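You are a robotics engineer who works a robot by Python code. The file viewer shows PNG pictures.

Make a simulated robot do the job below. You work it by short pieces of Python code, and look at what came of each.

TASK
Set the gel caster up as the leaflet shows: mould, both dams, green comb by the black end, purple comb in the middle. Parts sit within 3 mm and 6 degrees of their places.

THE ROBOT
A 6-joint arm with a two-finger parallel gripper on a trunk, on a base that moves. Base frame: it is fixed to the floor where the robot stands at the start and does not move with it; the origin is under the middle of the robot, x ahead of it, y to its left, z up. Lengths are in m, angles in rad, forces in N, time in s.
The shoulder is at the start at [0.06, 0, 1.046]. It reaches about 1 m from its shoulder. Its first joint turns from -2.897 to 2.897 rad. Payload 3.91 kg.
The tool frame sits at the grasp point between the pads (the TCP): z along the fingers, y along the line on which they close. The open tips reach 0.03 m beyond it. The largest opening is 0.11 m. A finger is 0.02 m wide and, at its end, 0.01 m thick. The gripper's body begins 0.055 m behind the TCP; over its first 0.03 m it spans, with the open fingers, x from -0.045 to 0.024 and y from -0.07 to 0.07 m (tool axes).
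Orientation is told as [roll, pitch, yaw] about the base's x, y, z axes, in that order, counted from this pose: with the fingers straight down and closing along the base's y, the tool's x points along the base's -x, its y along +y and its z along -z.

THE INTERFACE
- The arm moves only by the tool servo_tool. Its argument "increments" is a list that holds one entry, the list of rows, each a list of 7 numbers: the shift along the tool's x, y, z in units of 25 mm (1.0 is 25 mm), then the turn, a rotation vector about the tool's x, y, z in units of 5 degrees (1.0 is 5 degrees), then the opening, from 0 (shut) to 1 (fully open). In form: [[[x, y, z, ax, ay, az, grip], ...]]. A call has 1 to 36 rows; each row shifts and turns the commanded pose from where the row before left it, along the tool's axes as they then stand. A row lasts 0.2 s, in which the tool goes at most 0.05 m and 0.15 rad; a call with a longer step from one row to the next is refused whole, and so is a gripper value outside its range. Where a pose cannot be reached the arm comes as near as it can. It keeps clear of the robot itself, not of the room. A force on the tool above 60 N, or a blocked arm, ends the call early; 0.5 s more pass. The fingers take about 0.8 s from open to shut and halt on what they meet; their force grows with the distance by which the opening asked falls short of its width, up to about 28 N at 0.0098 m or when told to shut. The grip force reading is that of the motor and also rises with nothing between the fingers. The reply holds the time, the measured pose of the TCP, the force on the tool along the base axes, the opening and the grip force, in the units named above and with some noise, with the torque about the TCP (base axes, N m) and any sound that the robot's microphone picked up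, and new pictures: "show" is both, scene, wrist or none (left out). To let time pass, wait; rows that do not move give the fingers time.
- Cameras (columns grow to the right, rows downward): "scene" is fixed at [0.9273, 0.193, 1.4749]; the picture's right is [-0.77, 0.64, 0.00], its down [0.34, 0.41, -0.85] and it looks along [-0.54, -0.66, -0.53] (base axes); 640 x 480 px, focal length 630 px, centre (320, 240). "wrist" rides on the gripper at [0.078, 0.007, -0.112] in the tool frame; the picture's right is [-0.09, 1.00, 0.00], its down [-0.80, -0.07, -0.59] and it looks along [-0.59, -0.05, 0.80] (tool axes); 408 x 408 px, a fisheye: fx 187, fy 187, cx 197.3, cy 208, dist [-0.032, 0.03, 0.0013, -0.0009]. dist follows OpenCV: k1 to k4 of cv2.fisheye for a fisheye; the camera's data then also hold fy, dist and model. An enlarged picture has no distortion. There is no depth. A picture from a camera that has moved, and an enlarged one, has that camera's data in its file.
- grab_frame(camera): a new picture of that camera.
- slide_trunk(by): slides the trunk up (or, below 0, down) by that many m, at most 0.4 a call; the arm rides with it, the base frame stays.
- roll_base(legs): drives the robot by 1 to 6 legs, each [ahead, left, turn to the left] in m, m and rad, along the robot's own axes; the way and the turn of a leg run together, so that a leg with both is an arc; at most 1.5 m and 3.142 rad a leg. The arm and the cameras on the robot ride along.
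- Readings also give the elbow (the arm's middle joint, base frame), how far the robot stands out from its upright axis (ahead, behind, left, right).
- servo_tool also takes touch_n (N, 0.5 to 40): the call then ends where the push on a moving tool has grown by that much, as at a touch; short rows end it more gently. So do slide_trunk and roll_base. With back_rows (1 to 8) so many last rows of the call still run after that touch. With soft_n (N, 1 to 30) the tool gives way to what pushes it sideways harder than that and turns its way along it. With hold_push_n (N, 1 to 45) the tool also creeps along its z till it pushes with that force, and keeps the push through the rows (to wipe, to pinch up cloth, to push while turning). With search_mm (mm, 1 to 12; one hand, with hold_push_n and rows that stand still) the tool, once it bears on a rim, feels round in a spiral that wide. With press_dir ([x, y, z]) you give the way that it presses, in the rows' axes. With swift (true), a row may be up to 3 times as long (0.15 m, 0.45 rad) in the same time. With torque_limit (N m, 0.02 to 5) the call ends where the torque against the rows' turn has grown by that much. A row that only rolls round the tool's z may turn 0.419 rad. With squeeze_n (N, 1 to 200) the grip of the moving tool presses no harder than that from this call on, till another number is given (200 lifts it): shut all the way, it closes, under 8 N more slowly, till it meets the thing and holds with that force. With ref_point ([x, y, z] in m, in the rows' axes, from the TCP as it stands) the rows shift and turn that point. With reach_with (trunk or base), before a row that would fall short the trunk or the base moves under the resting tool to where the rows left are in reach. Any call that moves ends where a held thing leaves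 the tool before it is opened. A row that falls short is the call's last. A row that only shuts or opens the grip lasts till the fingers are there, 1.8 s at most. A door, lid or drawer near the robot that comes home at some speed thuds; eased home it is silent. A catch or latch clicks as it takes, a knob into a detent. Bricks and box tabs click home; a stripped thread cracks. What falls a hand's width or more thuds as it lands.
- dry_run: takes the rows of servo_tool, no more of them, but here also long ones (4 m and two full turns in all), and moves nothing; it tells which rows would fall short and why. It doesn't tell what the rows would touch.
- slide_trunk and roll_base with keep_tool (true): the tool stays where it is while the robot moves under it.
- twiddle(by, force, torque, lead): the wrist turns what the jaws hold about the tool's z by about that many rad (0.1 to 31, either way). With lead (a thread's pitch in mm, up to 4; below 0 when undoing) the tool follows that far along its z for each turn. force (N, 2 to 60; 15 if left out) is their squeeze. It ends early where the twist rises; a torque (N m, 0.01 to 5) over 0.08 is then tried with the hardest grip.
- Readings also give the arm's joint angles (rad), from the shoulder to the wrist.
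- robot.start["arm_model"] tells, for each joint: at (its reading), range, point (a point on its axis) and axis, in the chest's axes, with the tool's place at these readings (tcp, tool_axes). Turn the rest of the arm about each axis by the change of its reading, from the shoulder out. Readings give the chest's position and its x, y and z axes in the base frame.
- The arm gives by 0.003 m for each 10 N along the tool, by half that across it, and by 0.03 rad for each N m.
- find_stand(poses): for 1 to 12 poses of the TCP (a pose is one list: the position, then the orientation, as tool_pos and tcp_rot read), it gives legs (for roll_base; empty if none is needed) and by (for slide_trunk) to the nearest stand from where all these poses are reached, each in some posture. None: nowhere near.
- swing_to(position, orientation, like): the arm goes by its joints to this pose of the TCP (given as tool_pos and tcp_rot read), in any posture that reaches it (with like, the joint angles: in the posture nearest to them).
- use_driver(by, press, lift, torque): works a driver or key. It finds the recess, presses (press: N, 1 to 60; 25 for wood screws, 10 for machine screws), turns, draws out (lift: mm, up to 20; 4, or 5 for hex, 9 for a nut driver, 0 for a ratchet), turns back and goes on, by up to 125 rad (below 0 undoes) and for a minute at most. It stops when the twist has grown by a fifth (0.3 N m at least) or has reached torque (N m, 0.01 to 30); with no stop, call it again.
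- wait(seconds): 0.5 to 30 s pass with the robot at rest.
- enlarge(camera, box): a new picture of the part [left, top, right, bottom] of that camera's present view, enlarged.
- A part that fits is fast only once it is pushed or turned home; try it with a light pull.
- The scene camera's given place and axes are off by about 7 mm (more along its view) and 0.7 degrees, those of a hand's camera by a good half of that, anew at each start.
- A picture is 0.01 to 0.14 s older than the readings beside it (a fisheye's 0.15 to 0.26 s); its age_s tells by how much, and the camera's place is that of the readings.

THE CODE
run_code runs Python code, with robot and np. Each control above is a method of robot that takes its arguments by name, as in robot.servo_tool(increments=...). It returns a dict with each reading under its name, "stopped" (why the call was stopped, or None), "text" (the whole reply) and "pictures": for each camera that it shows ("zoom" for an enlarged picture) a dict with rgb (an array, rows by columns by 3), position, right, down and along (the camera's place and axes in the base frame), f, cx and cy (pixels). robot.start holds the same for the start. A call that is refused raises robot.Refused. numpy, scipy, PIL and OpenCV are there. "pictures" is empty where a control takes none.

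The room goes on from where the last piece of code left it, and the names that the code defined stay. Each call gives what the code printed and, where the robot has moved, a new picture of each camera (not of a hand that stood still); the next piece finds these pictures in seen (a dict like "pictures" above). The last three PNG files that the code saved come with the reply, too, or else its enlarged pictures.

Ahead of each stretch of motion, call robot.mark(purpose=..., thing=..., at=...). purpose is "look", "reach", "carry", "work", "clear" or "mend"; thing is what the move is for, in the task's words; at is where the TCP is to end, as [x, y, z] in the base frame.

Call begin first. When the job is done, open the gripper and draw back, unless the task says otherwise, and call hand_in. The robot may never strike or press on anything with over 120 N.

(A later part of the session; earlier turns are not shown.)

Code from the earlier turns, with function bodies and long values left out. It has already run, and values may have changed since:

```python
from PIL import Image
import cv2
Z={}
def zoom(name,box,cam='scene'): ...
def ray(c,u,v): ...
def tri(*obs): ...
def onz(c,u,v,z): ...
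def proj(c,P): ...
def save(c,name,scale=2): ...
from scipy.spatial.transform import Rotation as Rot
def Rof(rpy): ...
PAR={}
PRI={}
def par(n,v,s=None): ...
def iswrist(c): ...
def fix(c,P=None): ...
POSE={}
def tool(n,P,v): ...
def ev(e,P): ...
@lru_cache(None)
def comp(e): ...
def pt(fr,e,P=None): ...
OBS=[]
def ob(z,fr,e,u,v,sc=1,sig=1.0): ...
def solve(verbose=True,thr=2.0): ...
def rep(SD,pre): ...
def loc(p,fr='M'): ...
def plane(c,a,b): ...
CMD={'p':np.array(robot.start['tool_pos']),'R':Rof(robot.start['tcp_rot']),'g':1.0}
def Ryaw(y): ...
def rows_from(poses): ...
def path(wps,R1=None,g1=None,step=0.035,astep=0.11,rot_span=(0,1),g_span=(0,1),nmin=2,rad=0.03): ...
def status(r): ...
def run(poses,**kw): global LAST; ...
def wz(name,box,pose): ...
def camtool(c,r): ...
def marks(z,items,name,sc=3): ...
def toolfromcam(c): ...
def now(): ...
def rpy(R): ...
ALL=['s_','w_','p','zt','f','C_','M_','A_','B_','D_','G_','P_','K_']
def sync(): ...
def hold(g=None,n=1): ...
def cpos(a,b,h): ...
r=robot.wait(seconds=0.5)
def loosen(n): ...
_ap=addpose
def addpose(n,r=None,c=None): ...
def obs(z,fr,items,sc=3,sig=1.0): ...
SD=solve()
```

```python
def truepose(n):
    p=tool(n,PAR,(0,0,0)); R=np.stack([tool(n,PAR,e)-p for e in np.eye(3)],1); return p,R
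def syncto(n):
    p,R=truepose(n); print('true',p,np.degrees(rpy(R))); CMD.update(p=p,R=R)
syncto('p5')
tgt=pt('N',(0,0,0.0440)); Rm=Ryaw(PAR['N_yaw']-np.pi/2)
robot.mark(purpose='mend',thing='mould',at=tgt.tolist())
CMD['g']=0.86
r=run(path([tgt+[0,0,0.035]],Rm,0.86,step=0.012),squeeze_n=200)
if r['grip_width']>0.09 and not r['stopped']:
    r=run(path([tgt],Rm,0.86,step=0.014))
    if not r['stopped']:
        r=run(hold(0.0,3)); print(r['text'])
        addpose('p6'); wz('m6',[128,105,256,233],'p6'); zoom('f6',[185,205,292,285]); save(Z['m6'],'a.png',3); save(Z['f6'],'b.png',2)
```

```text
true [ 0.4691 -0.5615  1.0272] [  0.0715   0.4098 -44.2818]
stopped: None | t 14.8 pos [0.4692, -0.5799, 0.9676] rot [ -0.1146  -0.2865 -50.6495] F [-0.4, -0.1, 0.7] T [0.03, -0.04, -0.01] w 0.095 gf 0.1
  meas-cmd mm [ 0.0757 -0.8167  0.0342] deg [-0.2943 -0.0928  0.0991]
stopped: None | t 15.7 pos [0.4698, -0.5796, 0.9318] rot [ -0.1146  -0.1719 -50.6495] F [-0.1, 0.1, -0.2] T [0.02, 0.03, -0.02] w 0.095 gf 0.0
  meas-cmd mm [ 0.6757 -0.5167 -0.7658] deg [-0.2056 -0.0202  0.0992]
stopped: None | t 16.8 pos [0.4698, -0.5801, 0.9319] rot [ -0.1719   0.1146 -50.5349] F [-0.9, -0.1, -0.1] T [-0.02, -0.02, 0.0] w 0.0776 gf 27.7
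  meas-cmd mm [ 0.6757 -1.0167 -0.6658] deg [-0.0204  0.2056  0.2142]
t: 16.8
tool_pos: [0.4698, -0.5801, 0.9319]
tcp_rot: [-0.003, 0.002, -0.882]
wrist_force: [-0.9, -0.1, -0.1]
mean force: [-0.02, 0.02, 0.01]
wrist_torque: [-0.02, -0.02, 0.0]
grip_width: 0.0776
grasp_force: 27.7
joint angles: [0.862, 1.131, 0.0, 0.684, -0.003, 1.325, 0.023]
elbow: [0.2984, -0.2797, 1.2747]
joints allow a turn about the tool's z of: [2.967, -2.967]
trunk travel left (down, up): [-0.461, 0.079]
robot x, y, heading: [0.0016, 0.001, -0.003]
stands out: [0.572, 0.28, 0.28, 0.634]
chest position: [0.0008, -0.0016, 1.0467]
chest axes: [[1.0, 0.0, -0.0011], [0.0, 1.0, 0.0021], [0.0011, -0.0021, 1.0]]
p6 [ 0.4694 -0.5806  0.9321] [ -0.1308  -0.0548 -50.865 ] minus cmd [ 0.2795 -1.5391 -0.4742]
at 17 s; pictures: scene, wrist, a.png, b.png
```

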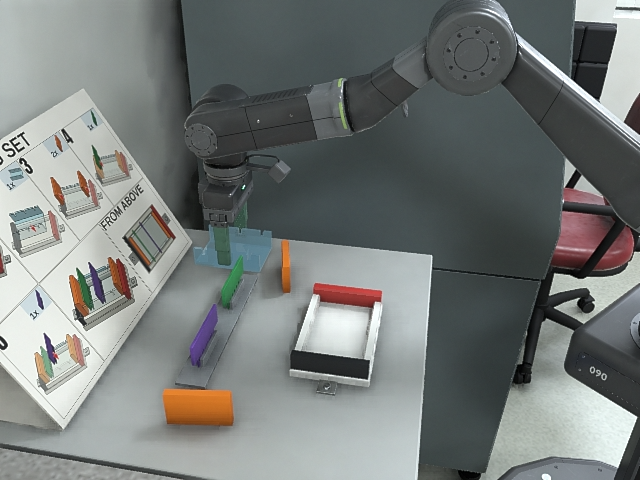

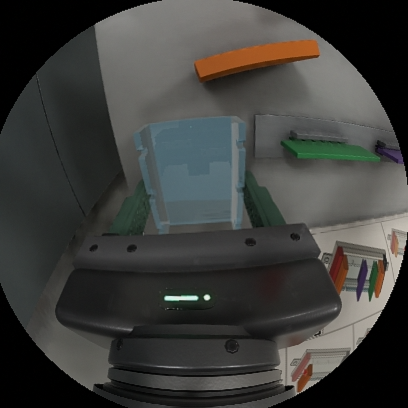

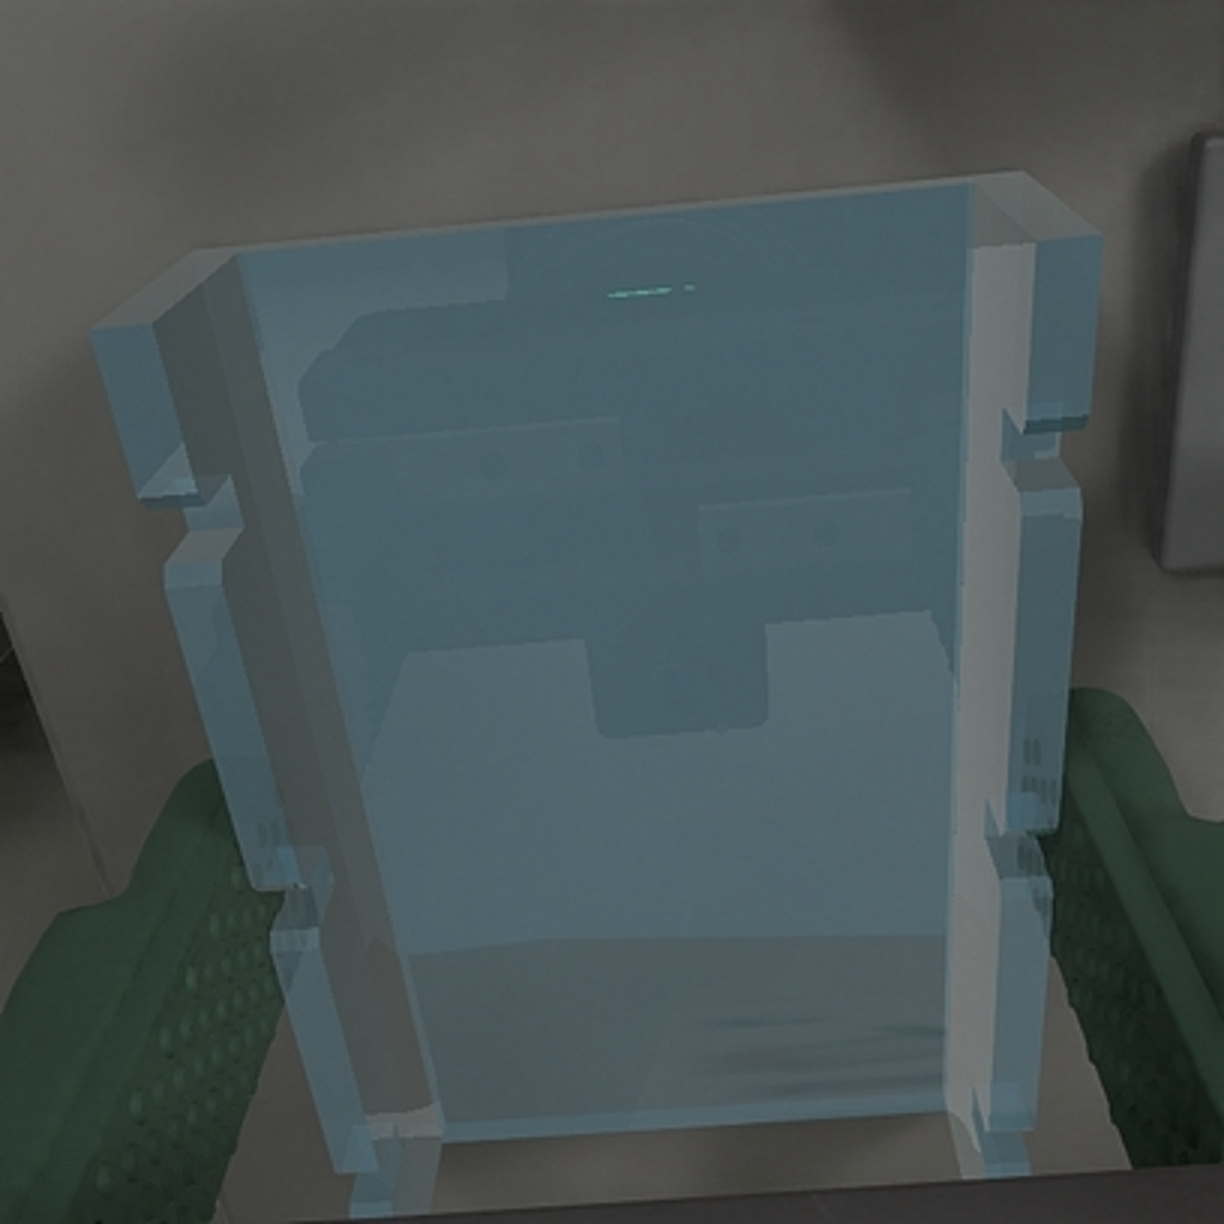

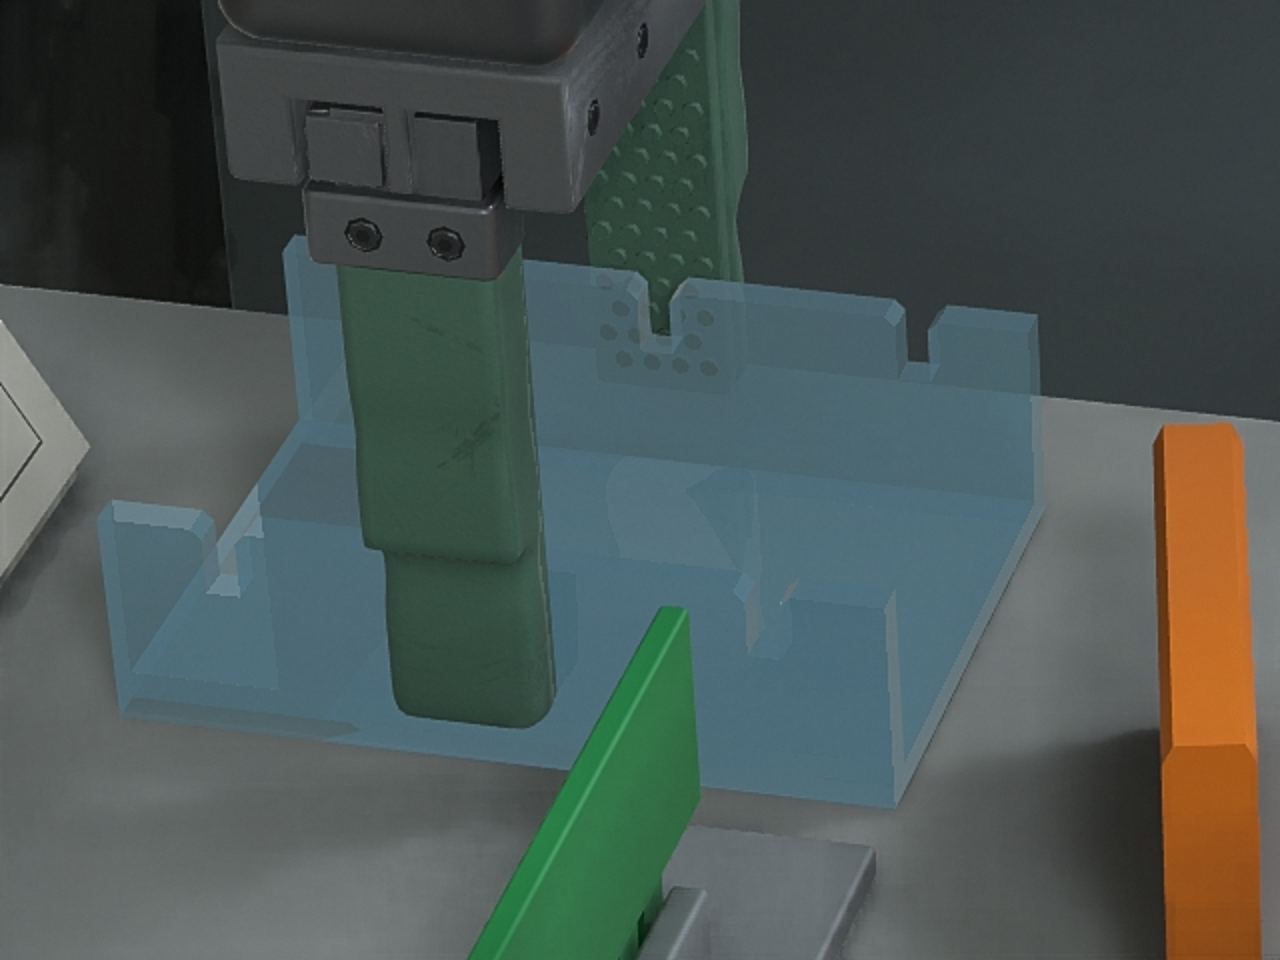

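```python
goal=cpos(0,0,0.044+PAR['C_F'])
robot.mark(purpose='carry',thing='mould',at=goal.tolist())
r=run(path([CMD['p']+[0,0,0.025]],step=0.007))
wz('m7',[128,105,256,233],'p6'); zoom('f7',[185,195,292,275]); save(Z['m7'],'a.png',3); save(Z['f7'],'b.png',1)
```

```text
stopped: None | t 18.2 pos [0.4706, -0.579, 0.9578] rot [ -0.2865   0.1146 -50.5349] F [0.0, -0.1, -0.3] T [-0.01, -0.02, 0.02] w 0.0776 gf 28.3
  meas-cmd mm [1.4757 0.0833 0.2342] deg [-0.0931  0.2942  0.2143]
at 18 s; pictures: scene, wrist, a.png, b.png
```

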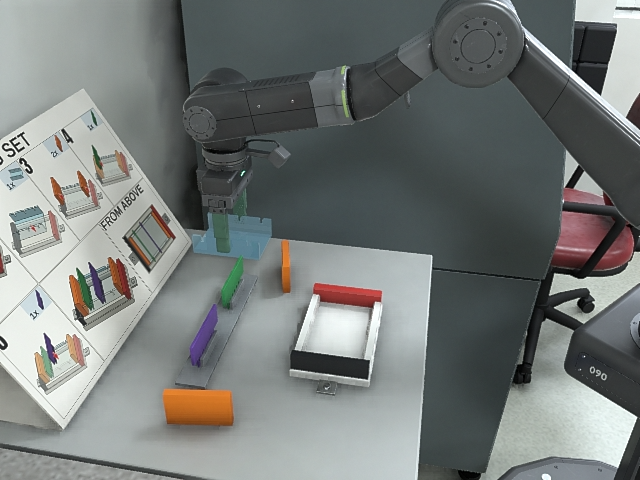

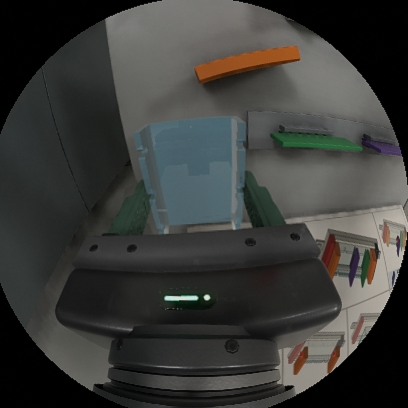

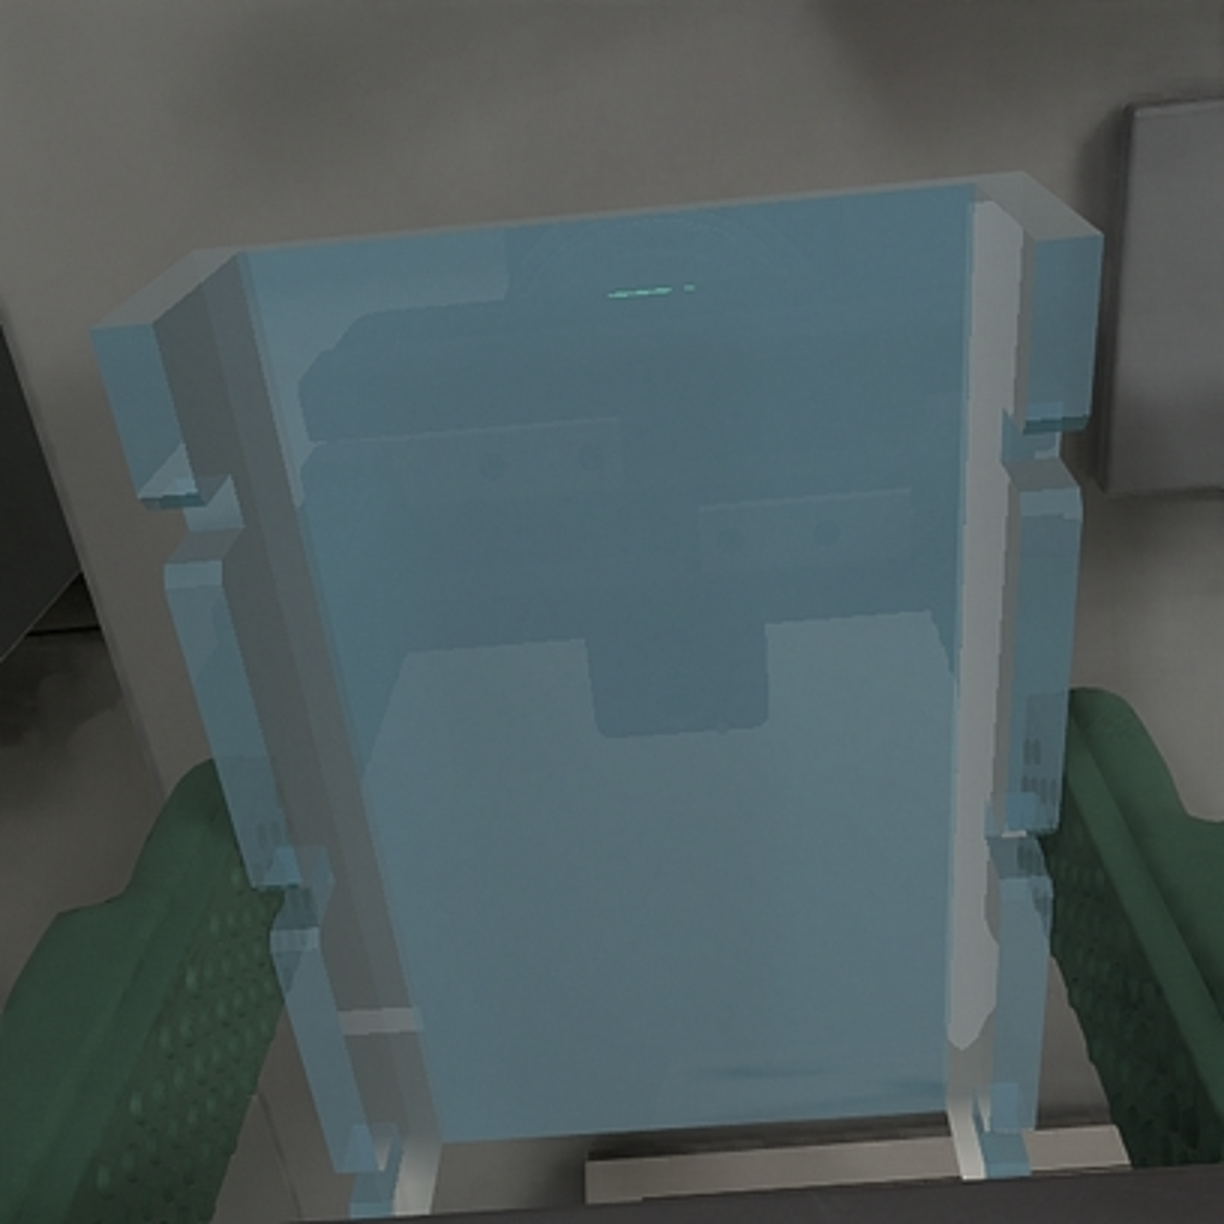

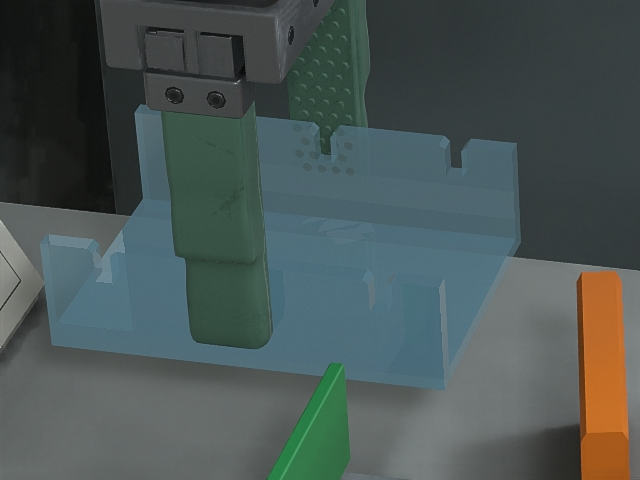

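```python
Rc=Ryaw(PAR['C_yaw'])
up=CMD['p']+[0,0,0.062]
ps=path([up,cpos(0,0,0.044+0.08),cpos(0,0,0.044+0.033)],Rc,0.0,step=0.026,rot_span=(0.14,0.88),rad=0.028)
r=run(ps+[ps[-1]])
addpose('p8'); wz('m8',[105,80,285,240],'p8'); zoom('s8a',[283,262,403,352]); zoom('s8b',[275,305,395,395])
save(Z['m8'],'a.png',3);save(Z['s8a'],'b.png',2);save(Z['s8b'],'c.png',2)
```

```text
stopped: None | t 23.5 pos [0.4746, -0.3055, 0.9638] rot [ 0.      0.1146 39.5914] F [-0.1, 0.0, -0.6] T [0.0, -0.01, 0.0] w 0.0776 gf 27.6
  meas-cmd mm [ 0.1834  0.502  -1.7658] deg [-0.0732  0.0882 -0.1567]
p8 [ 0.4749 -0.3085  0.9626] [-0.1091  0.0282 39.6222] minus cmd [ 0.4802 -2.5093 -2.9904]
at 24 s; pictures: scene, wrist, a.png, b.png, c.png
```

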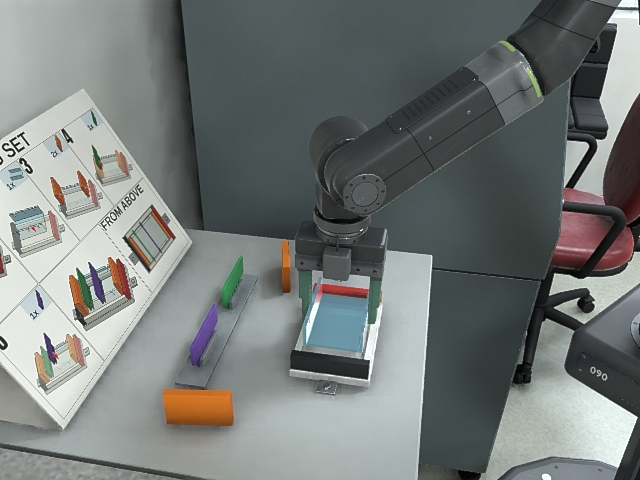

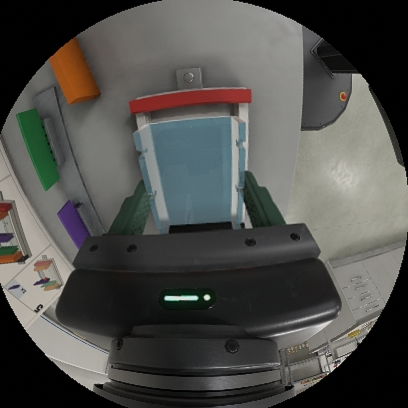

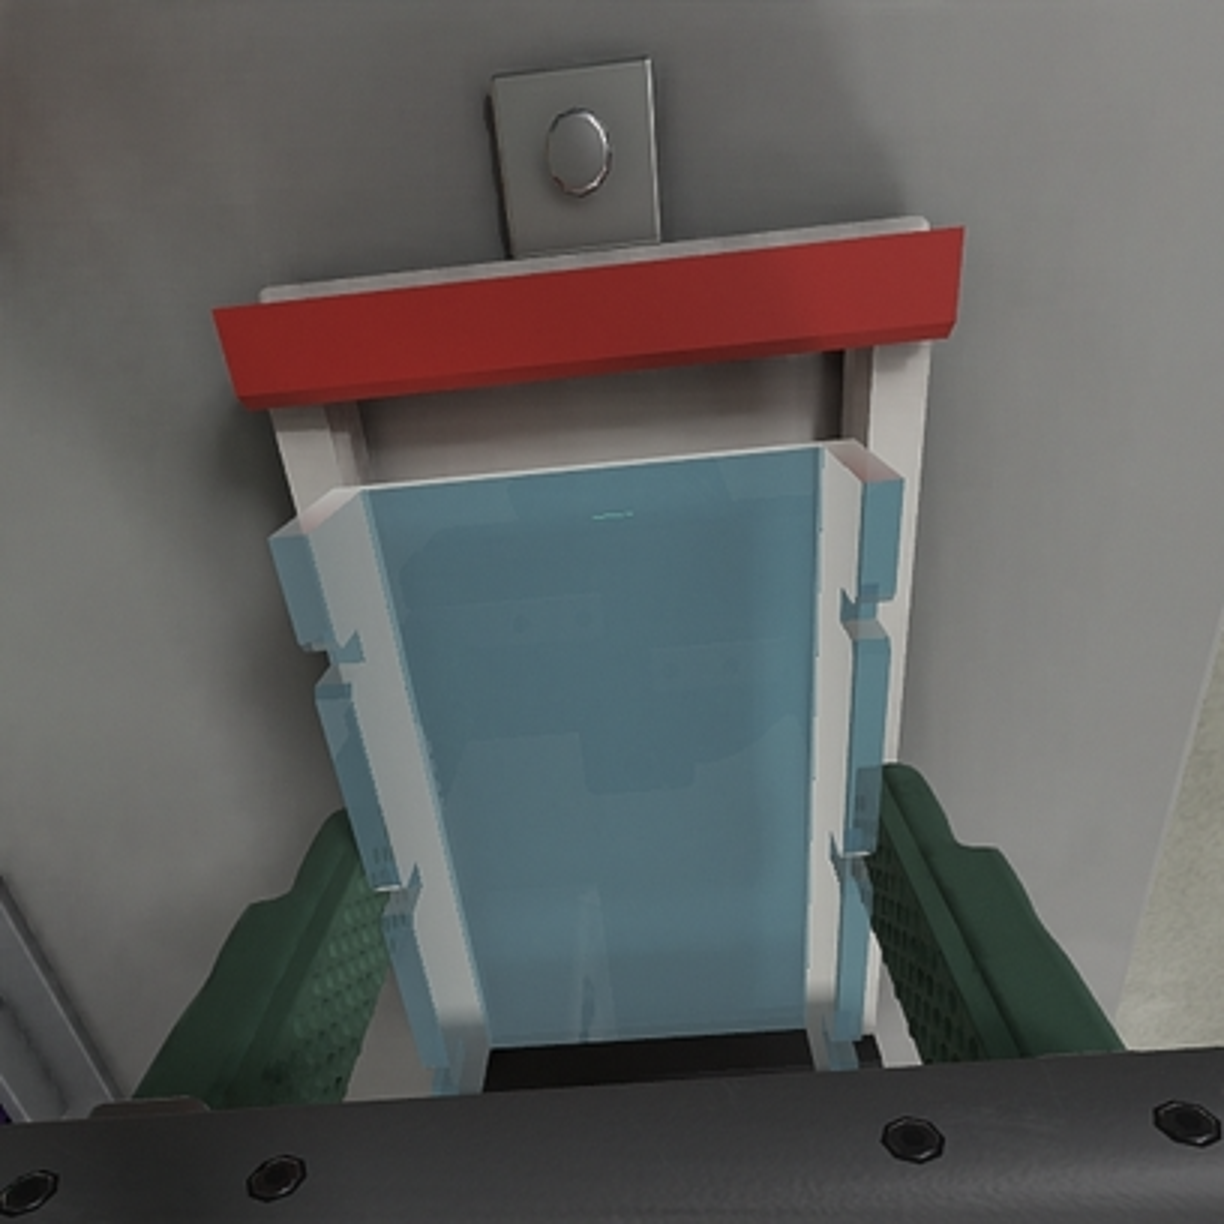

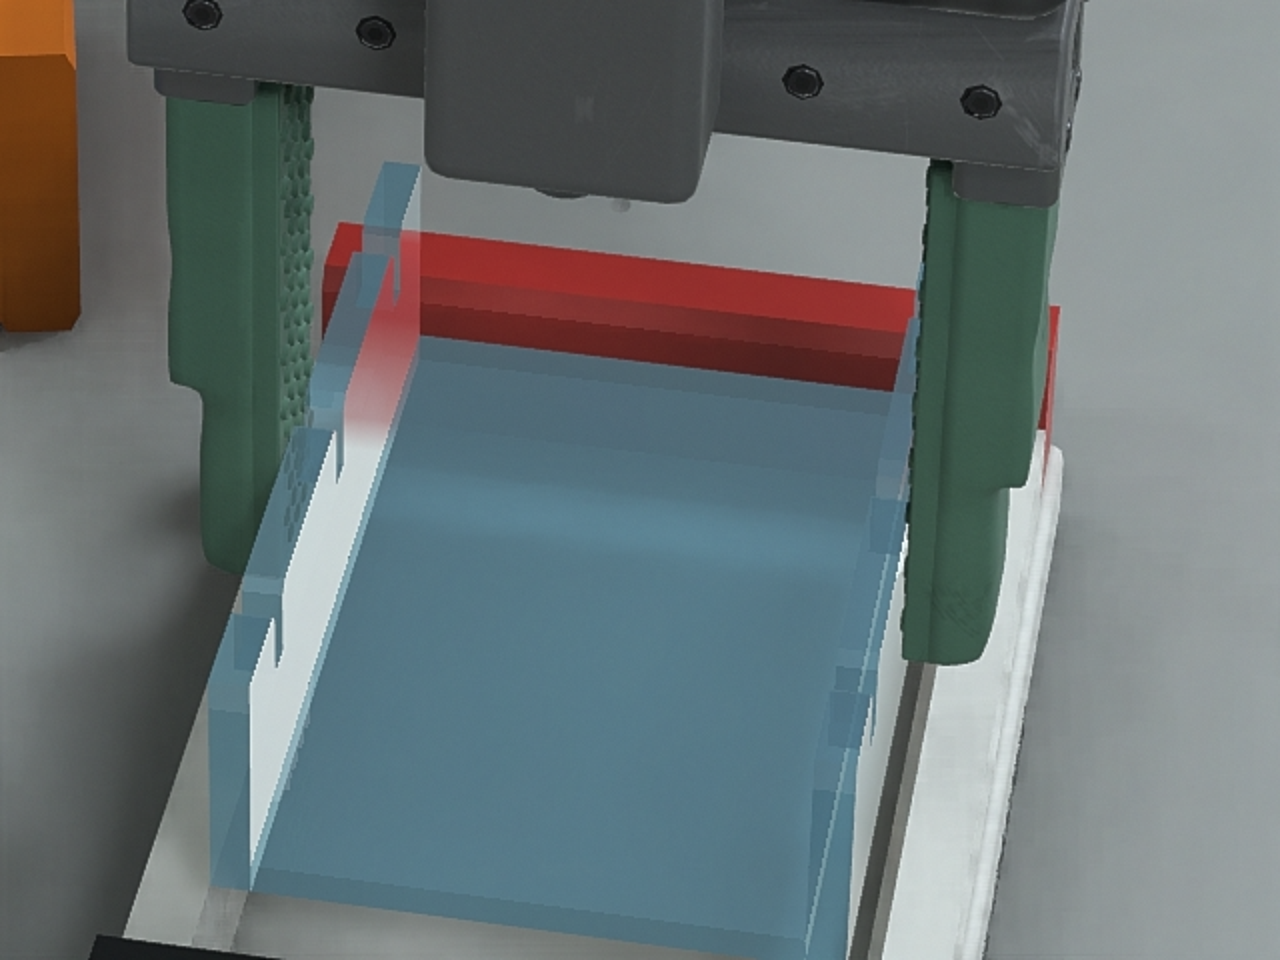

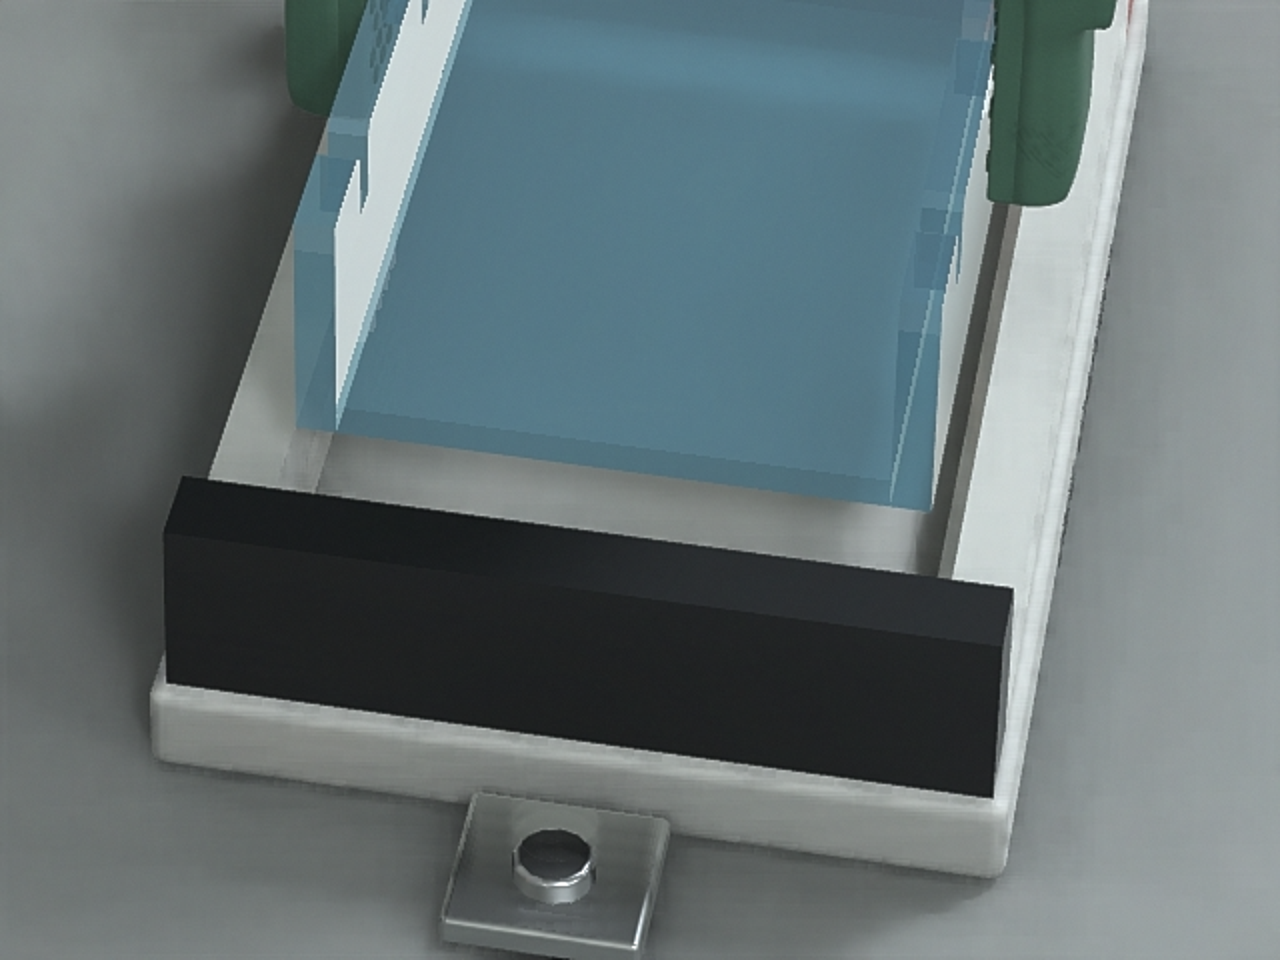

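```python
HELD=set()
_pt=pt
def pt(fr,e,P=None):
    P=P or PAR
    if fr in HELD:
        v=np.array(eval(comp(e),{'np':np},P) if isinstance(e,str) else e,float)
        v=Rot.from_rotvec([P[fr+'_r'+a] for a in 'abz']).as_matrix()@v+np.array([P[fr+'_'+a] for a in 'abh'])
        return _pt('C',v,P)
    return _pt(fr,e,P)
def held(n,a,b,h):
    HELD.add(n)
    for k,v in zip('abh',(a,b,h)): par(n+'_'+k,v,0.01)
    for k in 'abz': par(n+'_r'+k,0,0.02)
held('H8',0,0,0.03)
obs('m8','C',[('(-C_Lo,-C_W,C_H)',213,309),('(-C_Lo,C_W,C_H)',965,226),('(-C_Lt,-C_W,C_H)',237,396),('(-C_Lt,C_W,C_H)',956,319),('(-C_Li,-C_W,C_Hc)',247,409),('(-C_Li,C_W,C_Hc)',949,337)],3,0.7)
obs('m8','H8',[('(-M_L,-M_W,M_H)',269,537),('(-M_L,M_W,M_H)',904,477),('(-M_L,-M_W,0)',333,487),('(-M_L,M_W,0)',854,438),('(-M_L,M_Wi,M_H)',863,481),('(-M_L,-M_Wi,M_F)',360,490),('(-M_L,M_Wi,M_F)',824,447)],3,0.7)
obs('s8a','H8',[('(-M_L,-M_W,M_H)',384,161),('(-M_L,-M_Wi,M_H)',420,165),('(-M_L,-M_Wi,M_F)',420,335)],2)
obs('s8b','H8',[('(M_L,-M_W,M_H)',294,250),('(M_L,-M_W,0)',297,427),('(M_L,M_W,0)',931,511),('(M_L,M_W,M_H)',940,336),('(M_L,M_Wi,M_H)',899,331)],2)
obs('s8b','C',[('(C_Lt,-C_W,C_H)',182,476),('(C_Lt,C_W,C_H)',1013,589),('(C_Lo,-C_W,C_F)',167,683),('(C_Lo,C_W,C_F)',994,798)],2)
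ob('s8a','p8','(-fx,0.0395,fz)',903,659,2)
SD=solve(); rep(SD,['s_','w_','p8','zt','C_','M_','H8'])
```

```text
rms 0.9013279345068068
  big ('mould', 'M', '(M_W,-M_L,M_H)') [-1.2574 -2.5807]
  big ('mould', 'M', '(-M_W,M_L,0)') [ 1.2898 -3.0508]
  big ('g1', 'A', '(-D_L,D_T,D_H)') [0.4615 2.3679]
  big ('m2', 'N', '(M_W,M_L,M_H)') [-1.716   1.0578]
  big ('mould3', 'N', '(M_Wi,M_L,M_H)') [2.0072 0.4126]
  big ('m8', 'C', '(-C_Lo,-C_W,C_H)') [-2.3442 -0.0005]
  big ('m8', 'C', '(-C_Lt,-C_W,C_H)') [-2.0858 -0.5502]
  big ('m8', 'H8', '(-M_L,M_Wi,M_F)') [ 0.6166 -2.0611]
  big ('s8a', 'H8', '(-M_L,-M_Wi,M_F)') [-2.2151 -1.1639]
  big ('s8b', 'H8', '(M_L,-M_W,M_H)') [-0.1385 -2.8419]
  big ('s8b', 'H8', '(M_L,-M_W,0)') [-1.4894  6.0549]
  big ('s8b', 'H8', '(M_L,M_W,0)') [-1.2     9.1749]
  big ('s8a', 'p8', '(-fx,0.0395,fz)') [-2.4404 -0.6161]
s_tx=0.0(1.4) s_rx=0.22(0.05) s_ty=7.5(1.0) s_ry=0.26(0.08) s_tz=7.3(2.0) s_rz=-0.46(0.07)
w_tx=1.0(0.2) w_rx=0.28(0.10) w_ty=0.9(0.4) w_ry=-0.03(0.07) w_tz=-2.6(0.6) w_rz=-0.07(0.06)
p8_tx=-0.1(0.5) p8_rx=-0.73(0.27) p8_ty=1.7(0.5) p8_ry=0.05(0.16) p8_tz=0.7(0.5) p8_rz=0.08(0.10)
zt=888.7(0.7)
C_x=474.4(0.4) C_y=-306.3(0.5) C_yaw=39.74(0.10) C_Lo=79.9(0.2) C_W=50.0(0.1) C_H=35.6(0.2) C_Lt=69.8(0.2) C_Li=67.7(0.2) C_Hc=32.3(0.3) C_F=11.6(0.3) C_Wi=39.5(0.2) C_Wt=41.5(0.2) C_Hr=23.5(0.3) C_Hq=20.0(0.3) C_Wr=50.0(0.2)
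M_x=468.1(0.5) M_y=-578.2(0.7) M_yaw=39.11(0.12) M_W=39.0(0.1) M_L=55.2(0.1) M_H=31.3(0.2) M_Wi=34.1(0.1) M_F=3.3(0.4)
H8_a=-1.6(0.2) H8_b=-0.9(0.1) H8_h=30.4(0.3) H8_ra=-0.60(0.24) H8_rb=1.66(0.20) H8_rz=-0.01(0.09)
at 24 s; pictures: none, as the robot has not moved
```

```python
def reob(z,fr,e,e2=None):
    OBS[:]=[(o if o[:3]!=(z,fr,e) else (z,fr,e2)+o[3:]) for o in OBS if e2 or o[:3]!=(z,fr,e)]
reob('s8b','H8','(M_L,-M_W,0)','(M_L,-M_W,M_F)');reob('s8b','H8','(M_L,M_W,0)','(M_L,M_W,M_F)')
reob('mould','M','(M_W,-M_L,M_H)');reob('mould','M','(-M_W,M_L,0)');reob('g1','A','(-D_L,D_T,D_H)')
SD=solve(); rep(SD,['s_','w_','p8','zt','C_','M_','H8'])
def overlay(z,items,name,sc=2):
    c=fix(Z[z]); im=np.array(Image.fromarray(Z[z]['rgb']).resize((Z[z]['rgb'].shape[1]*sc,Z[z]['rgb'].shape[0]*sc),Image.BICUBIC))
    for fr,e in items:
        q=proj(c,pt(fr,e))[0]*sc-0.5
        if np.abs(q).max()<5000: cv2.circle(im,(int(q[0]*16),int(q[1]*16)),40,(255,255,0),1,cv2.LINE_AA,4)
    Image.fromarray(im).save(name)
def mpts(fr): return [(fr,f'({a}M_L,{b}{w},{h})') for a in '-+' for b in '-+' for w,h in [('M_W','0'),('M_W','M_H'),('M_Wi','M_H'),('M_Wi','M_F')]]
cpts=[('C',f'({a}{l},{b}{w},{h})') for a in '-+' for b in '-+' for l,w,h in [('C_Lo','C_W','C_H'),('C_Lt','C_W','C_H'),('C_Li','C_Wi','C_F'),('C_Li','C_Wt','C_Hr')]]
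overlay('s8b',mpts('H8')+cpts,'a.png');overlay('m8',mpts('H8')+cpts,'b.png',3)
```

```text
rms 0.653491649157283
  big ('mould3', 'N', '(M_Wi,M_L,M_H)') [ 2.108  -0.0859]
  big ('m8', 'C', '(-C_Lo,-C_W,C_H)') [-2.3893 -0.0574]
  big ('m8', 'C', '(-C_Lt,-C_W,C_H)') [-2.1252 -0.5849]
  big ('m8', 'H8', '(-M_L,M_Wi,M_F)') [ 0.6801 -2.3307]
  big ('s8a', 'H8', '(-M_L,-M_Wi,M_F)') [-2.1861 -0.5147]
  big ('s8a', 'p8', '(-fx,0.0395,fz)') [-2.4976 -0.4557]
s_tx=0.3(1.4) s_rx=0.24(0.05) s_ty=7.7(1.0) s_ry=0.24(0.08) s_tz=7.6(2.0) s_rz=-0.44(0.07)
w_tx=1.1(0.2) w_rx=0.27(0.10) w_ty=0.9(0.4) w_ry=-0.04(0.06) w_tz=-2.7(0.6) w_rz=-0.07(0.06)
p8_tx=-0.1(0.5) p8_rx=-0.69(0.27) p8_ty=1.6(0.5) p8_ry=0.10(0.16) p8_tz=0.6(0.5) p8_rz=0.08(0.11)
zt=888.7(0.7)
C_x=474.4(0.4) C_y=-306.4(0.5) C_yaw=39.74(0.10) C_Lo=79.8(0.2) C_W=50.0(0.1) C_H=35.7(0.2) C_Lt=69.8(0.2) C_Li=67.7(0.2) C_Hc=32.4(0.3) C_F=11.7(0.2) C_Wi=39.5(0.2) C_Wt=41.5(0.2) C_Hr=23.6(0.3) C_Hq=20.1(0.3) C_Wr=50.0(0.2)
M_x=468.1(0.5) M_y=-578.3(0.7) M_yaw=39.06(0.12) M_W=39.0(0.1) M_L=55.3(0.1) M_H=31.6(0.2) M_Wi=34.1(0.1) M_F=3.5(0.3)
H8_a=-1.6(0.2) H8_b=-0.8(0.1) H8_h=30.0(0.3) H8_ra=-0.40(0.19) H8_rb=1.89(0.16) H8_rz=0.04(0.09)
at 24 s; pictures: a.png, b.png
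```

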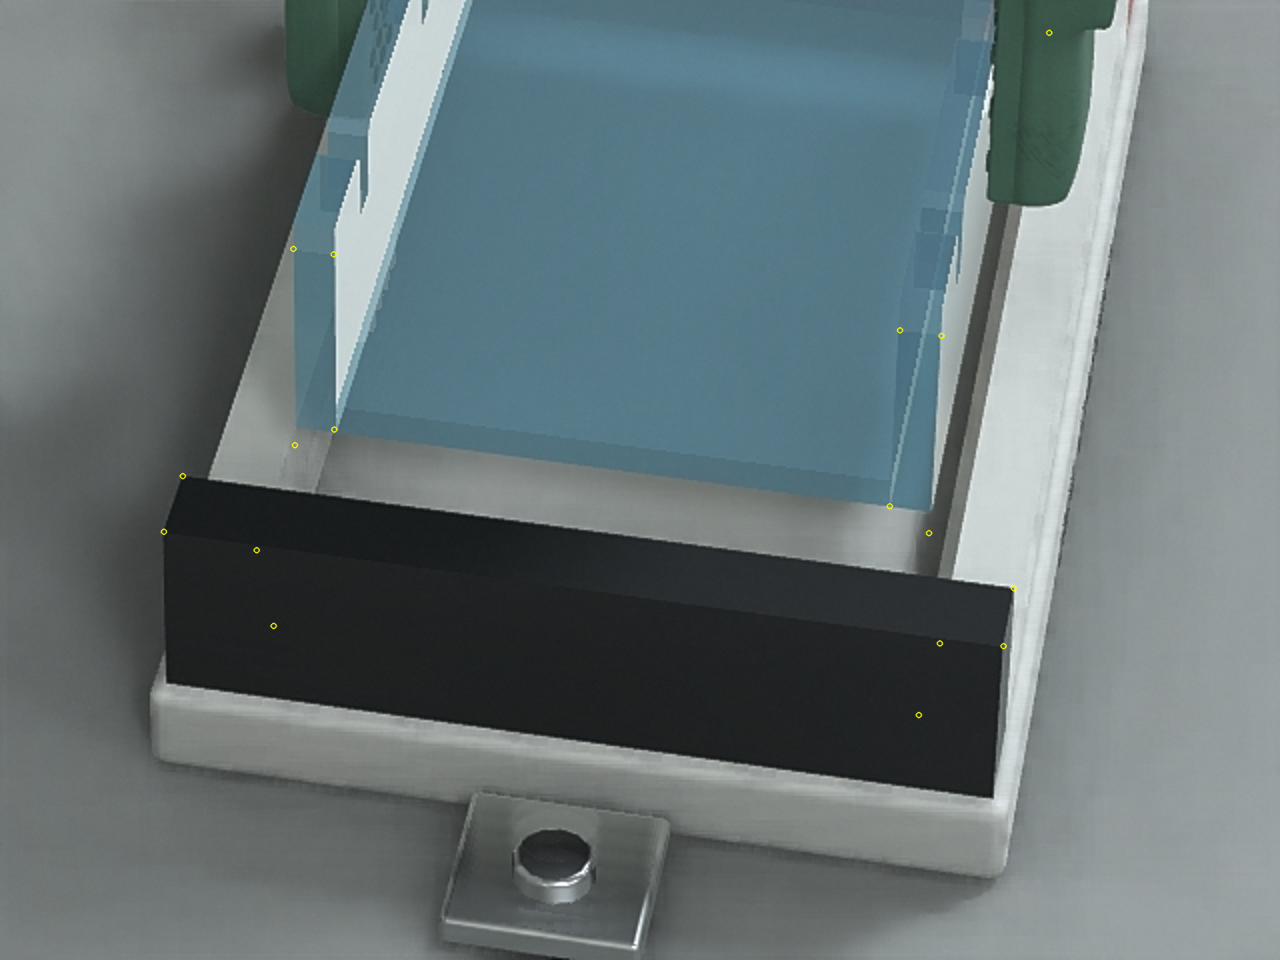

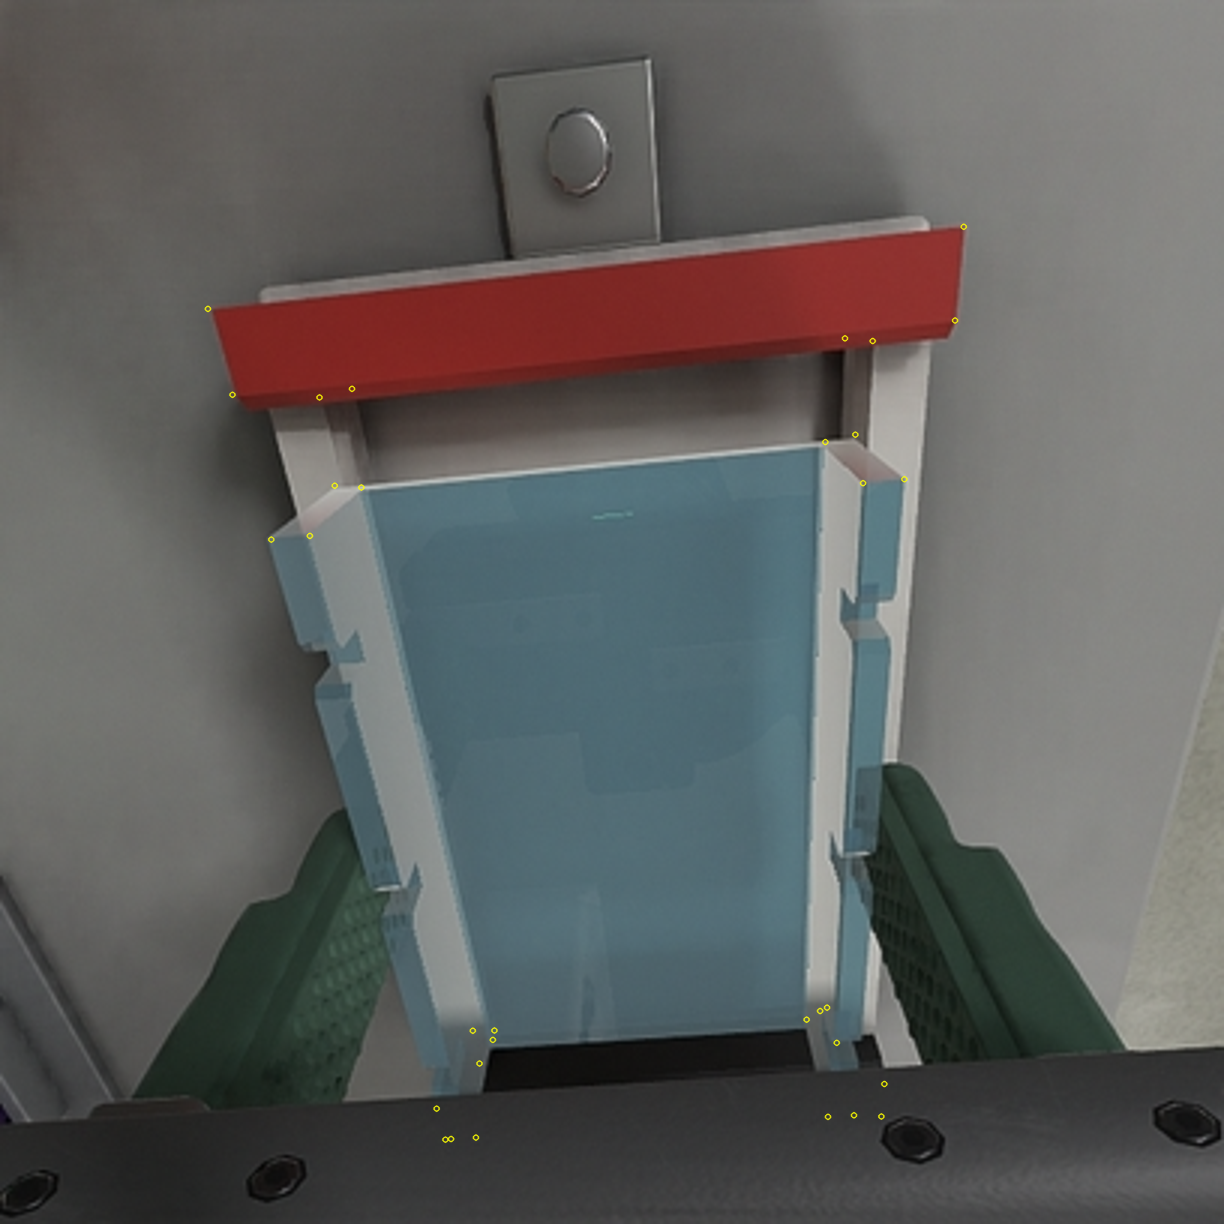

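```python
reob('s8b','H8','(M_L,-M_W,M_F)','(M_L,-M_W,0)');reob('s8b','H8','(M_L,M_W,M_F)','(M_L,M_W,0)')
for e in ['(M_L,-M_W,M_H)','(M_L,M_W,M_H)','(M_L,M_Wi,M_H)']: reob('s8b','H8',e)
obs('s8b','H8',[('(M_L,-M_Wi,M_H)',335,226),('(M_L,-M_Wi,M_F)',336,408)],2)
SD=solve(); rep(SD,['s_','w_','p8','zt','f','C_','M_','H8'])
print(now(),POSE['p8'])
addpose('p9'); wz('m9',[105,80,285,240],'p9'); zoom('s9b',[275,305,395,395])
print(np.abs(Z['m9']['rgb'].astype(int)-Z['m8']['rgb']).mean(), cv2.phaseCorrelate(np.float32(Z['m8']['rgb'][:140,:,0]),np.float32(Z['m9']['rgb'][:140,:,0])))
overlay('s9b',mpts('H8')+cpts,'a.png');overlay('m9',mpts('H8')+cpts,'b.png',3)
```

```text
rms 0.6356372446747885
  big ('mould3', 'N', '(M_Wi,M_L,M_H)') [ 2.0517 -0.2773]
  big ('m8', 'C', '(-C_Lo,-C_W,C_H)') [-3.1045 -0.1635]
  big ('m8', 'C', '(-C_Lt,-C_W,C_H)') [-2.7148 -0.6142]
  big ('s8a', 'H8', '(-M_L,-M_Wi,M_F)') [-2.1572 -0.0857]
  big ('s8a', 'p8', '(-fx,0.0395,fz)') [-2.2583 -1.0598]
s_tx=-0.2(1.4) s_rx=0.27(0.05) s_ty=8.1(1.0) s_ry=0.27(0.08) s_tz=7.6(2.0) s_rz=-0.44(0.07)
w_tx=1.0(0.2) w_rx=0.21(0.10) w_ty=0.8(0.4) w_ry=-0.03(0.06) w_tz=-2.9(0.6) w_rz=-0.07(0.06)
p8_tx=-0.1(0.5) p8_rx=-0.35(0.21) p8_ty=1.4(0.5) p8_ry=-0.11(0.16) p8_tz=0.8(0.5) p8_rz=0.11(0.11)
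zt=888.8(0.7)
fx=9.7(0.1) fy=55.7(0.1) fz=30.0(0.5)
C_x=474.5(0.4) C_y=-306.4(0.5) C_yaw=39.73(0.10) C_Lo=79.9(0.2) C_W=50.0(0.1) C_H=35.7(0.2) C_Lt=69.9(0.2) C_Li=67.7(0.2) C_Hc=32.4(0.3) C_F=11.7(0.2) C_Wi=39.5(0.2) C_Wt=41.5(0.2) C_Hr=23.6(0.3) C_Hq=20.1(0.3) C_Wr=50.0(0.2)
M_x=468.1(0.5) M_y=-578.2(0.7) M_yaw=39.06(0.12) M_W=39.0(0.1) M_L=55.2(0.1) M_H=31.7(0.2) M_Wi=34.0(0.1) M_F=3.8(0.3)
H8_a=-1.2(0.2) H8_b=-0.7(0.1) H8_h=31.8(0.3) H8_ra=-0.17(0.22) H8_rb=0.02(0.16) H8_rz=0.07(0.09)
(array([ 0.4749, -0.3085,  0.9626]), array([[-0.7703, -0.6377,  0.0008],
       [-0.6377,  0.7703, -0.0018],
       [ 0.0005, -0.0019, -1.    ]])) (array([ 0.4749, -0.3085,  0.9626]), array([[-0.7703, -0.6377,  0.0008],
       [-0.6377,  0.7703, -0.0018],
       [ 0.0005, -0.0019, -1.    ]]), 0.0776)
p9 [ 0.4749 -0.3085  0.9626] [-0.1091  0.0282 39.6222] minus cmd [ 0.4802 -2.5093 -2.9904]
8.492212530437012 ((-0.011138851447441311, -0.010675618832422629), 0.9803074275760494)
at 24 s; pictures: a.png, b.png
```

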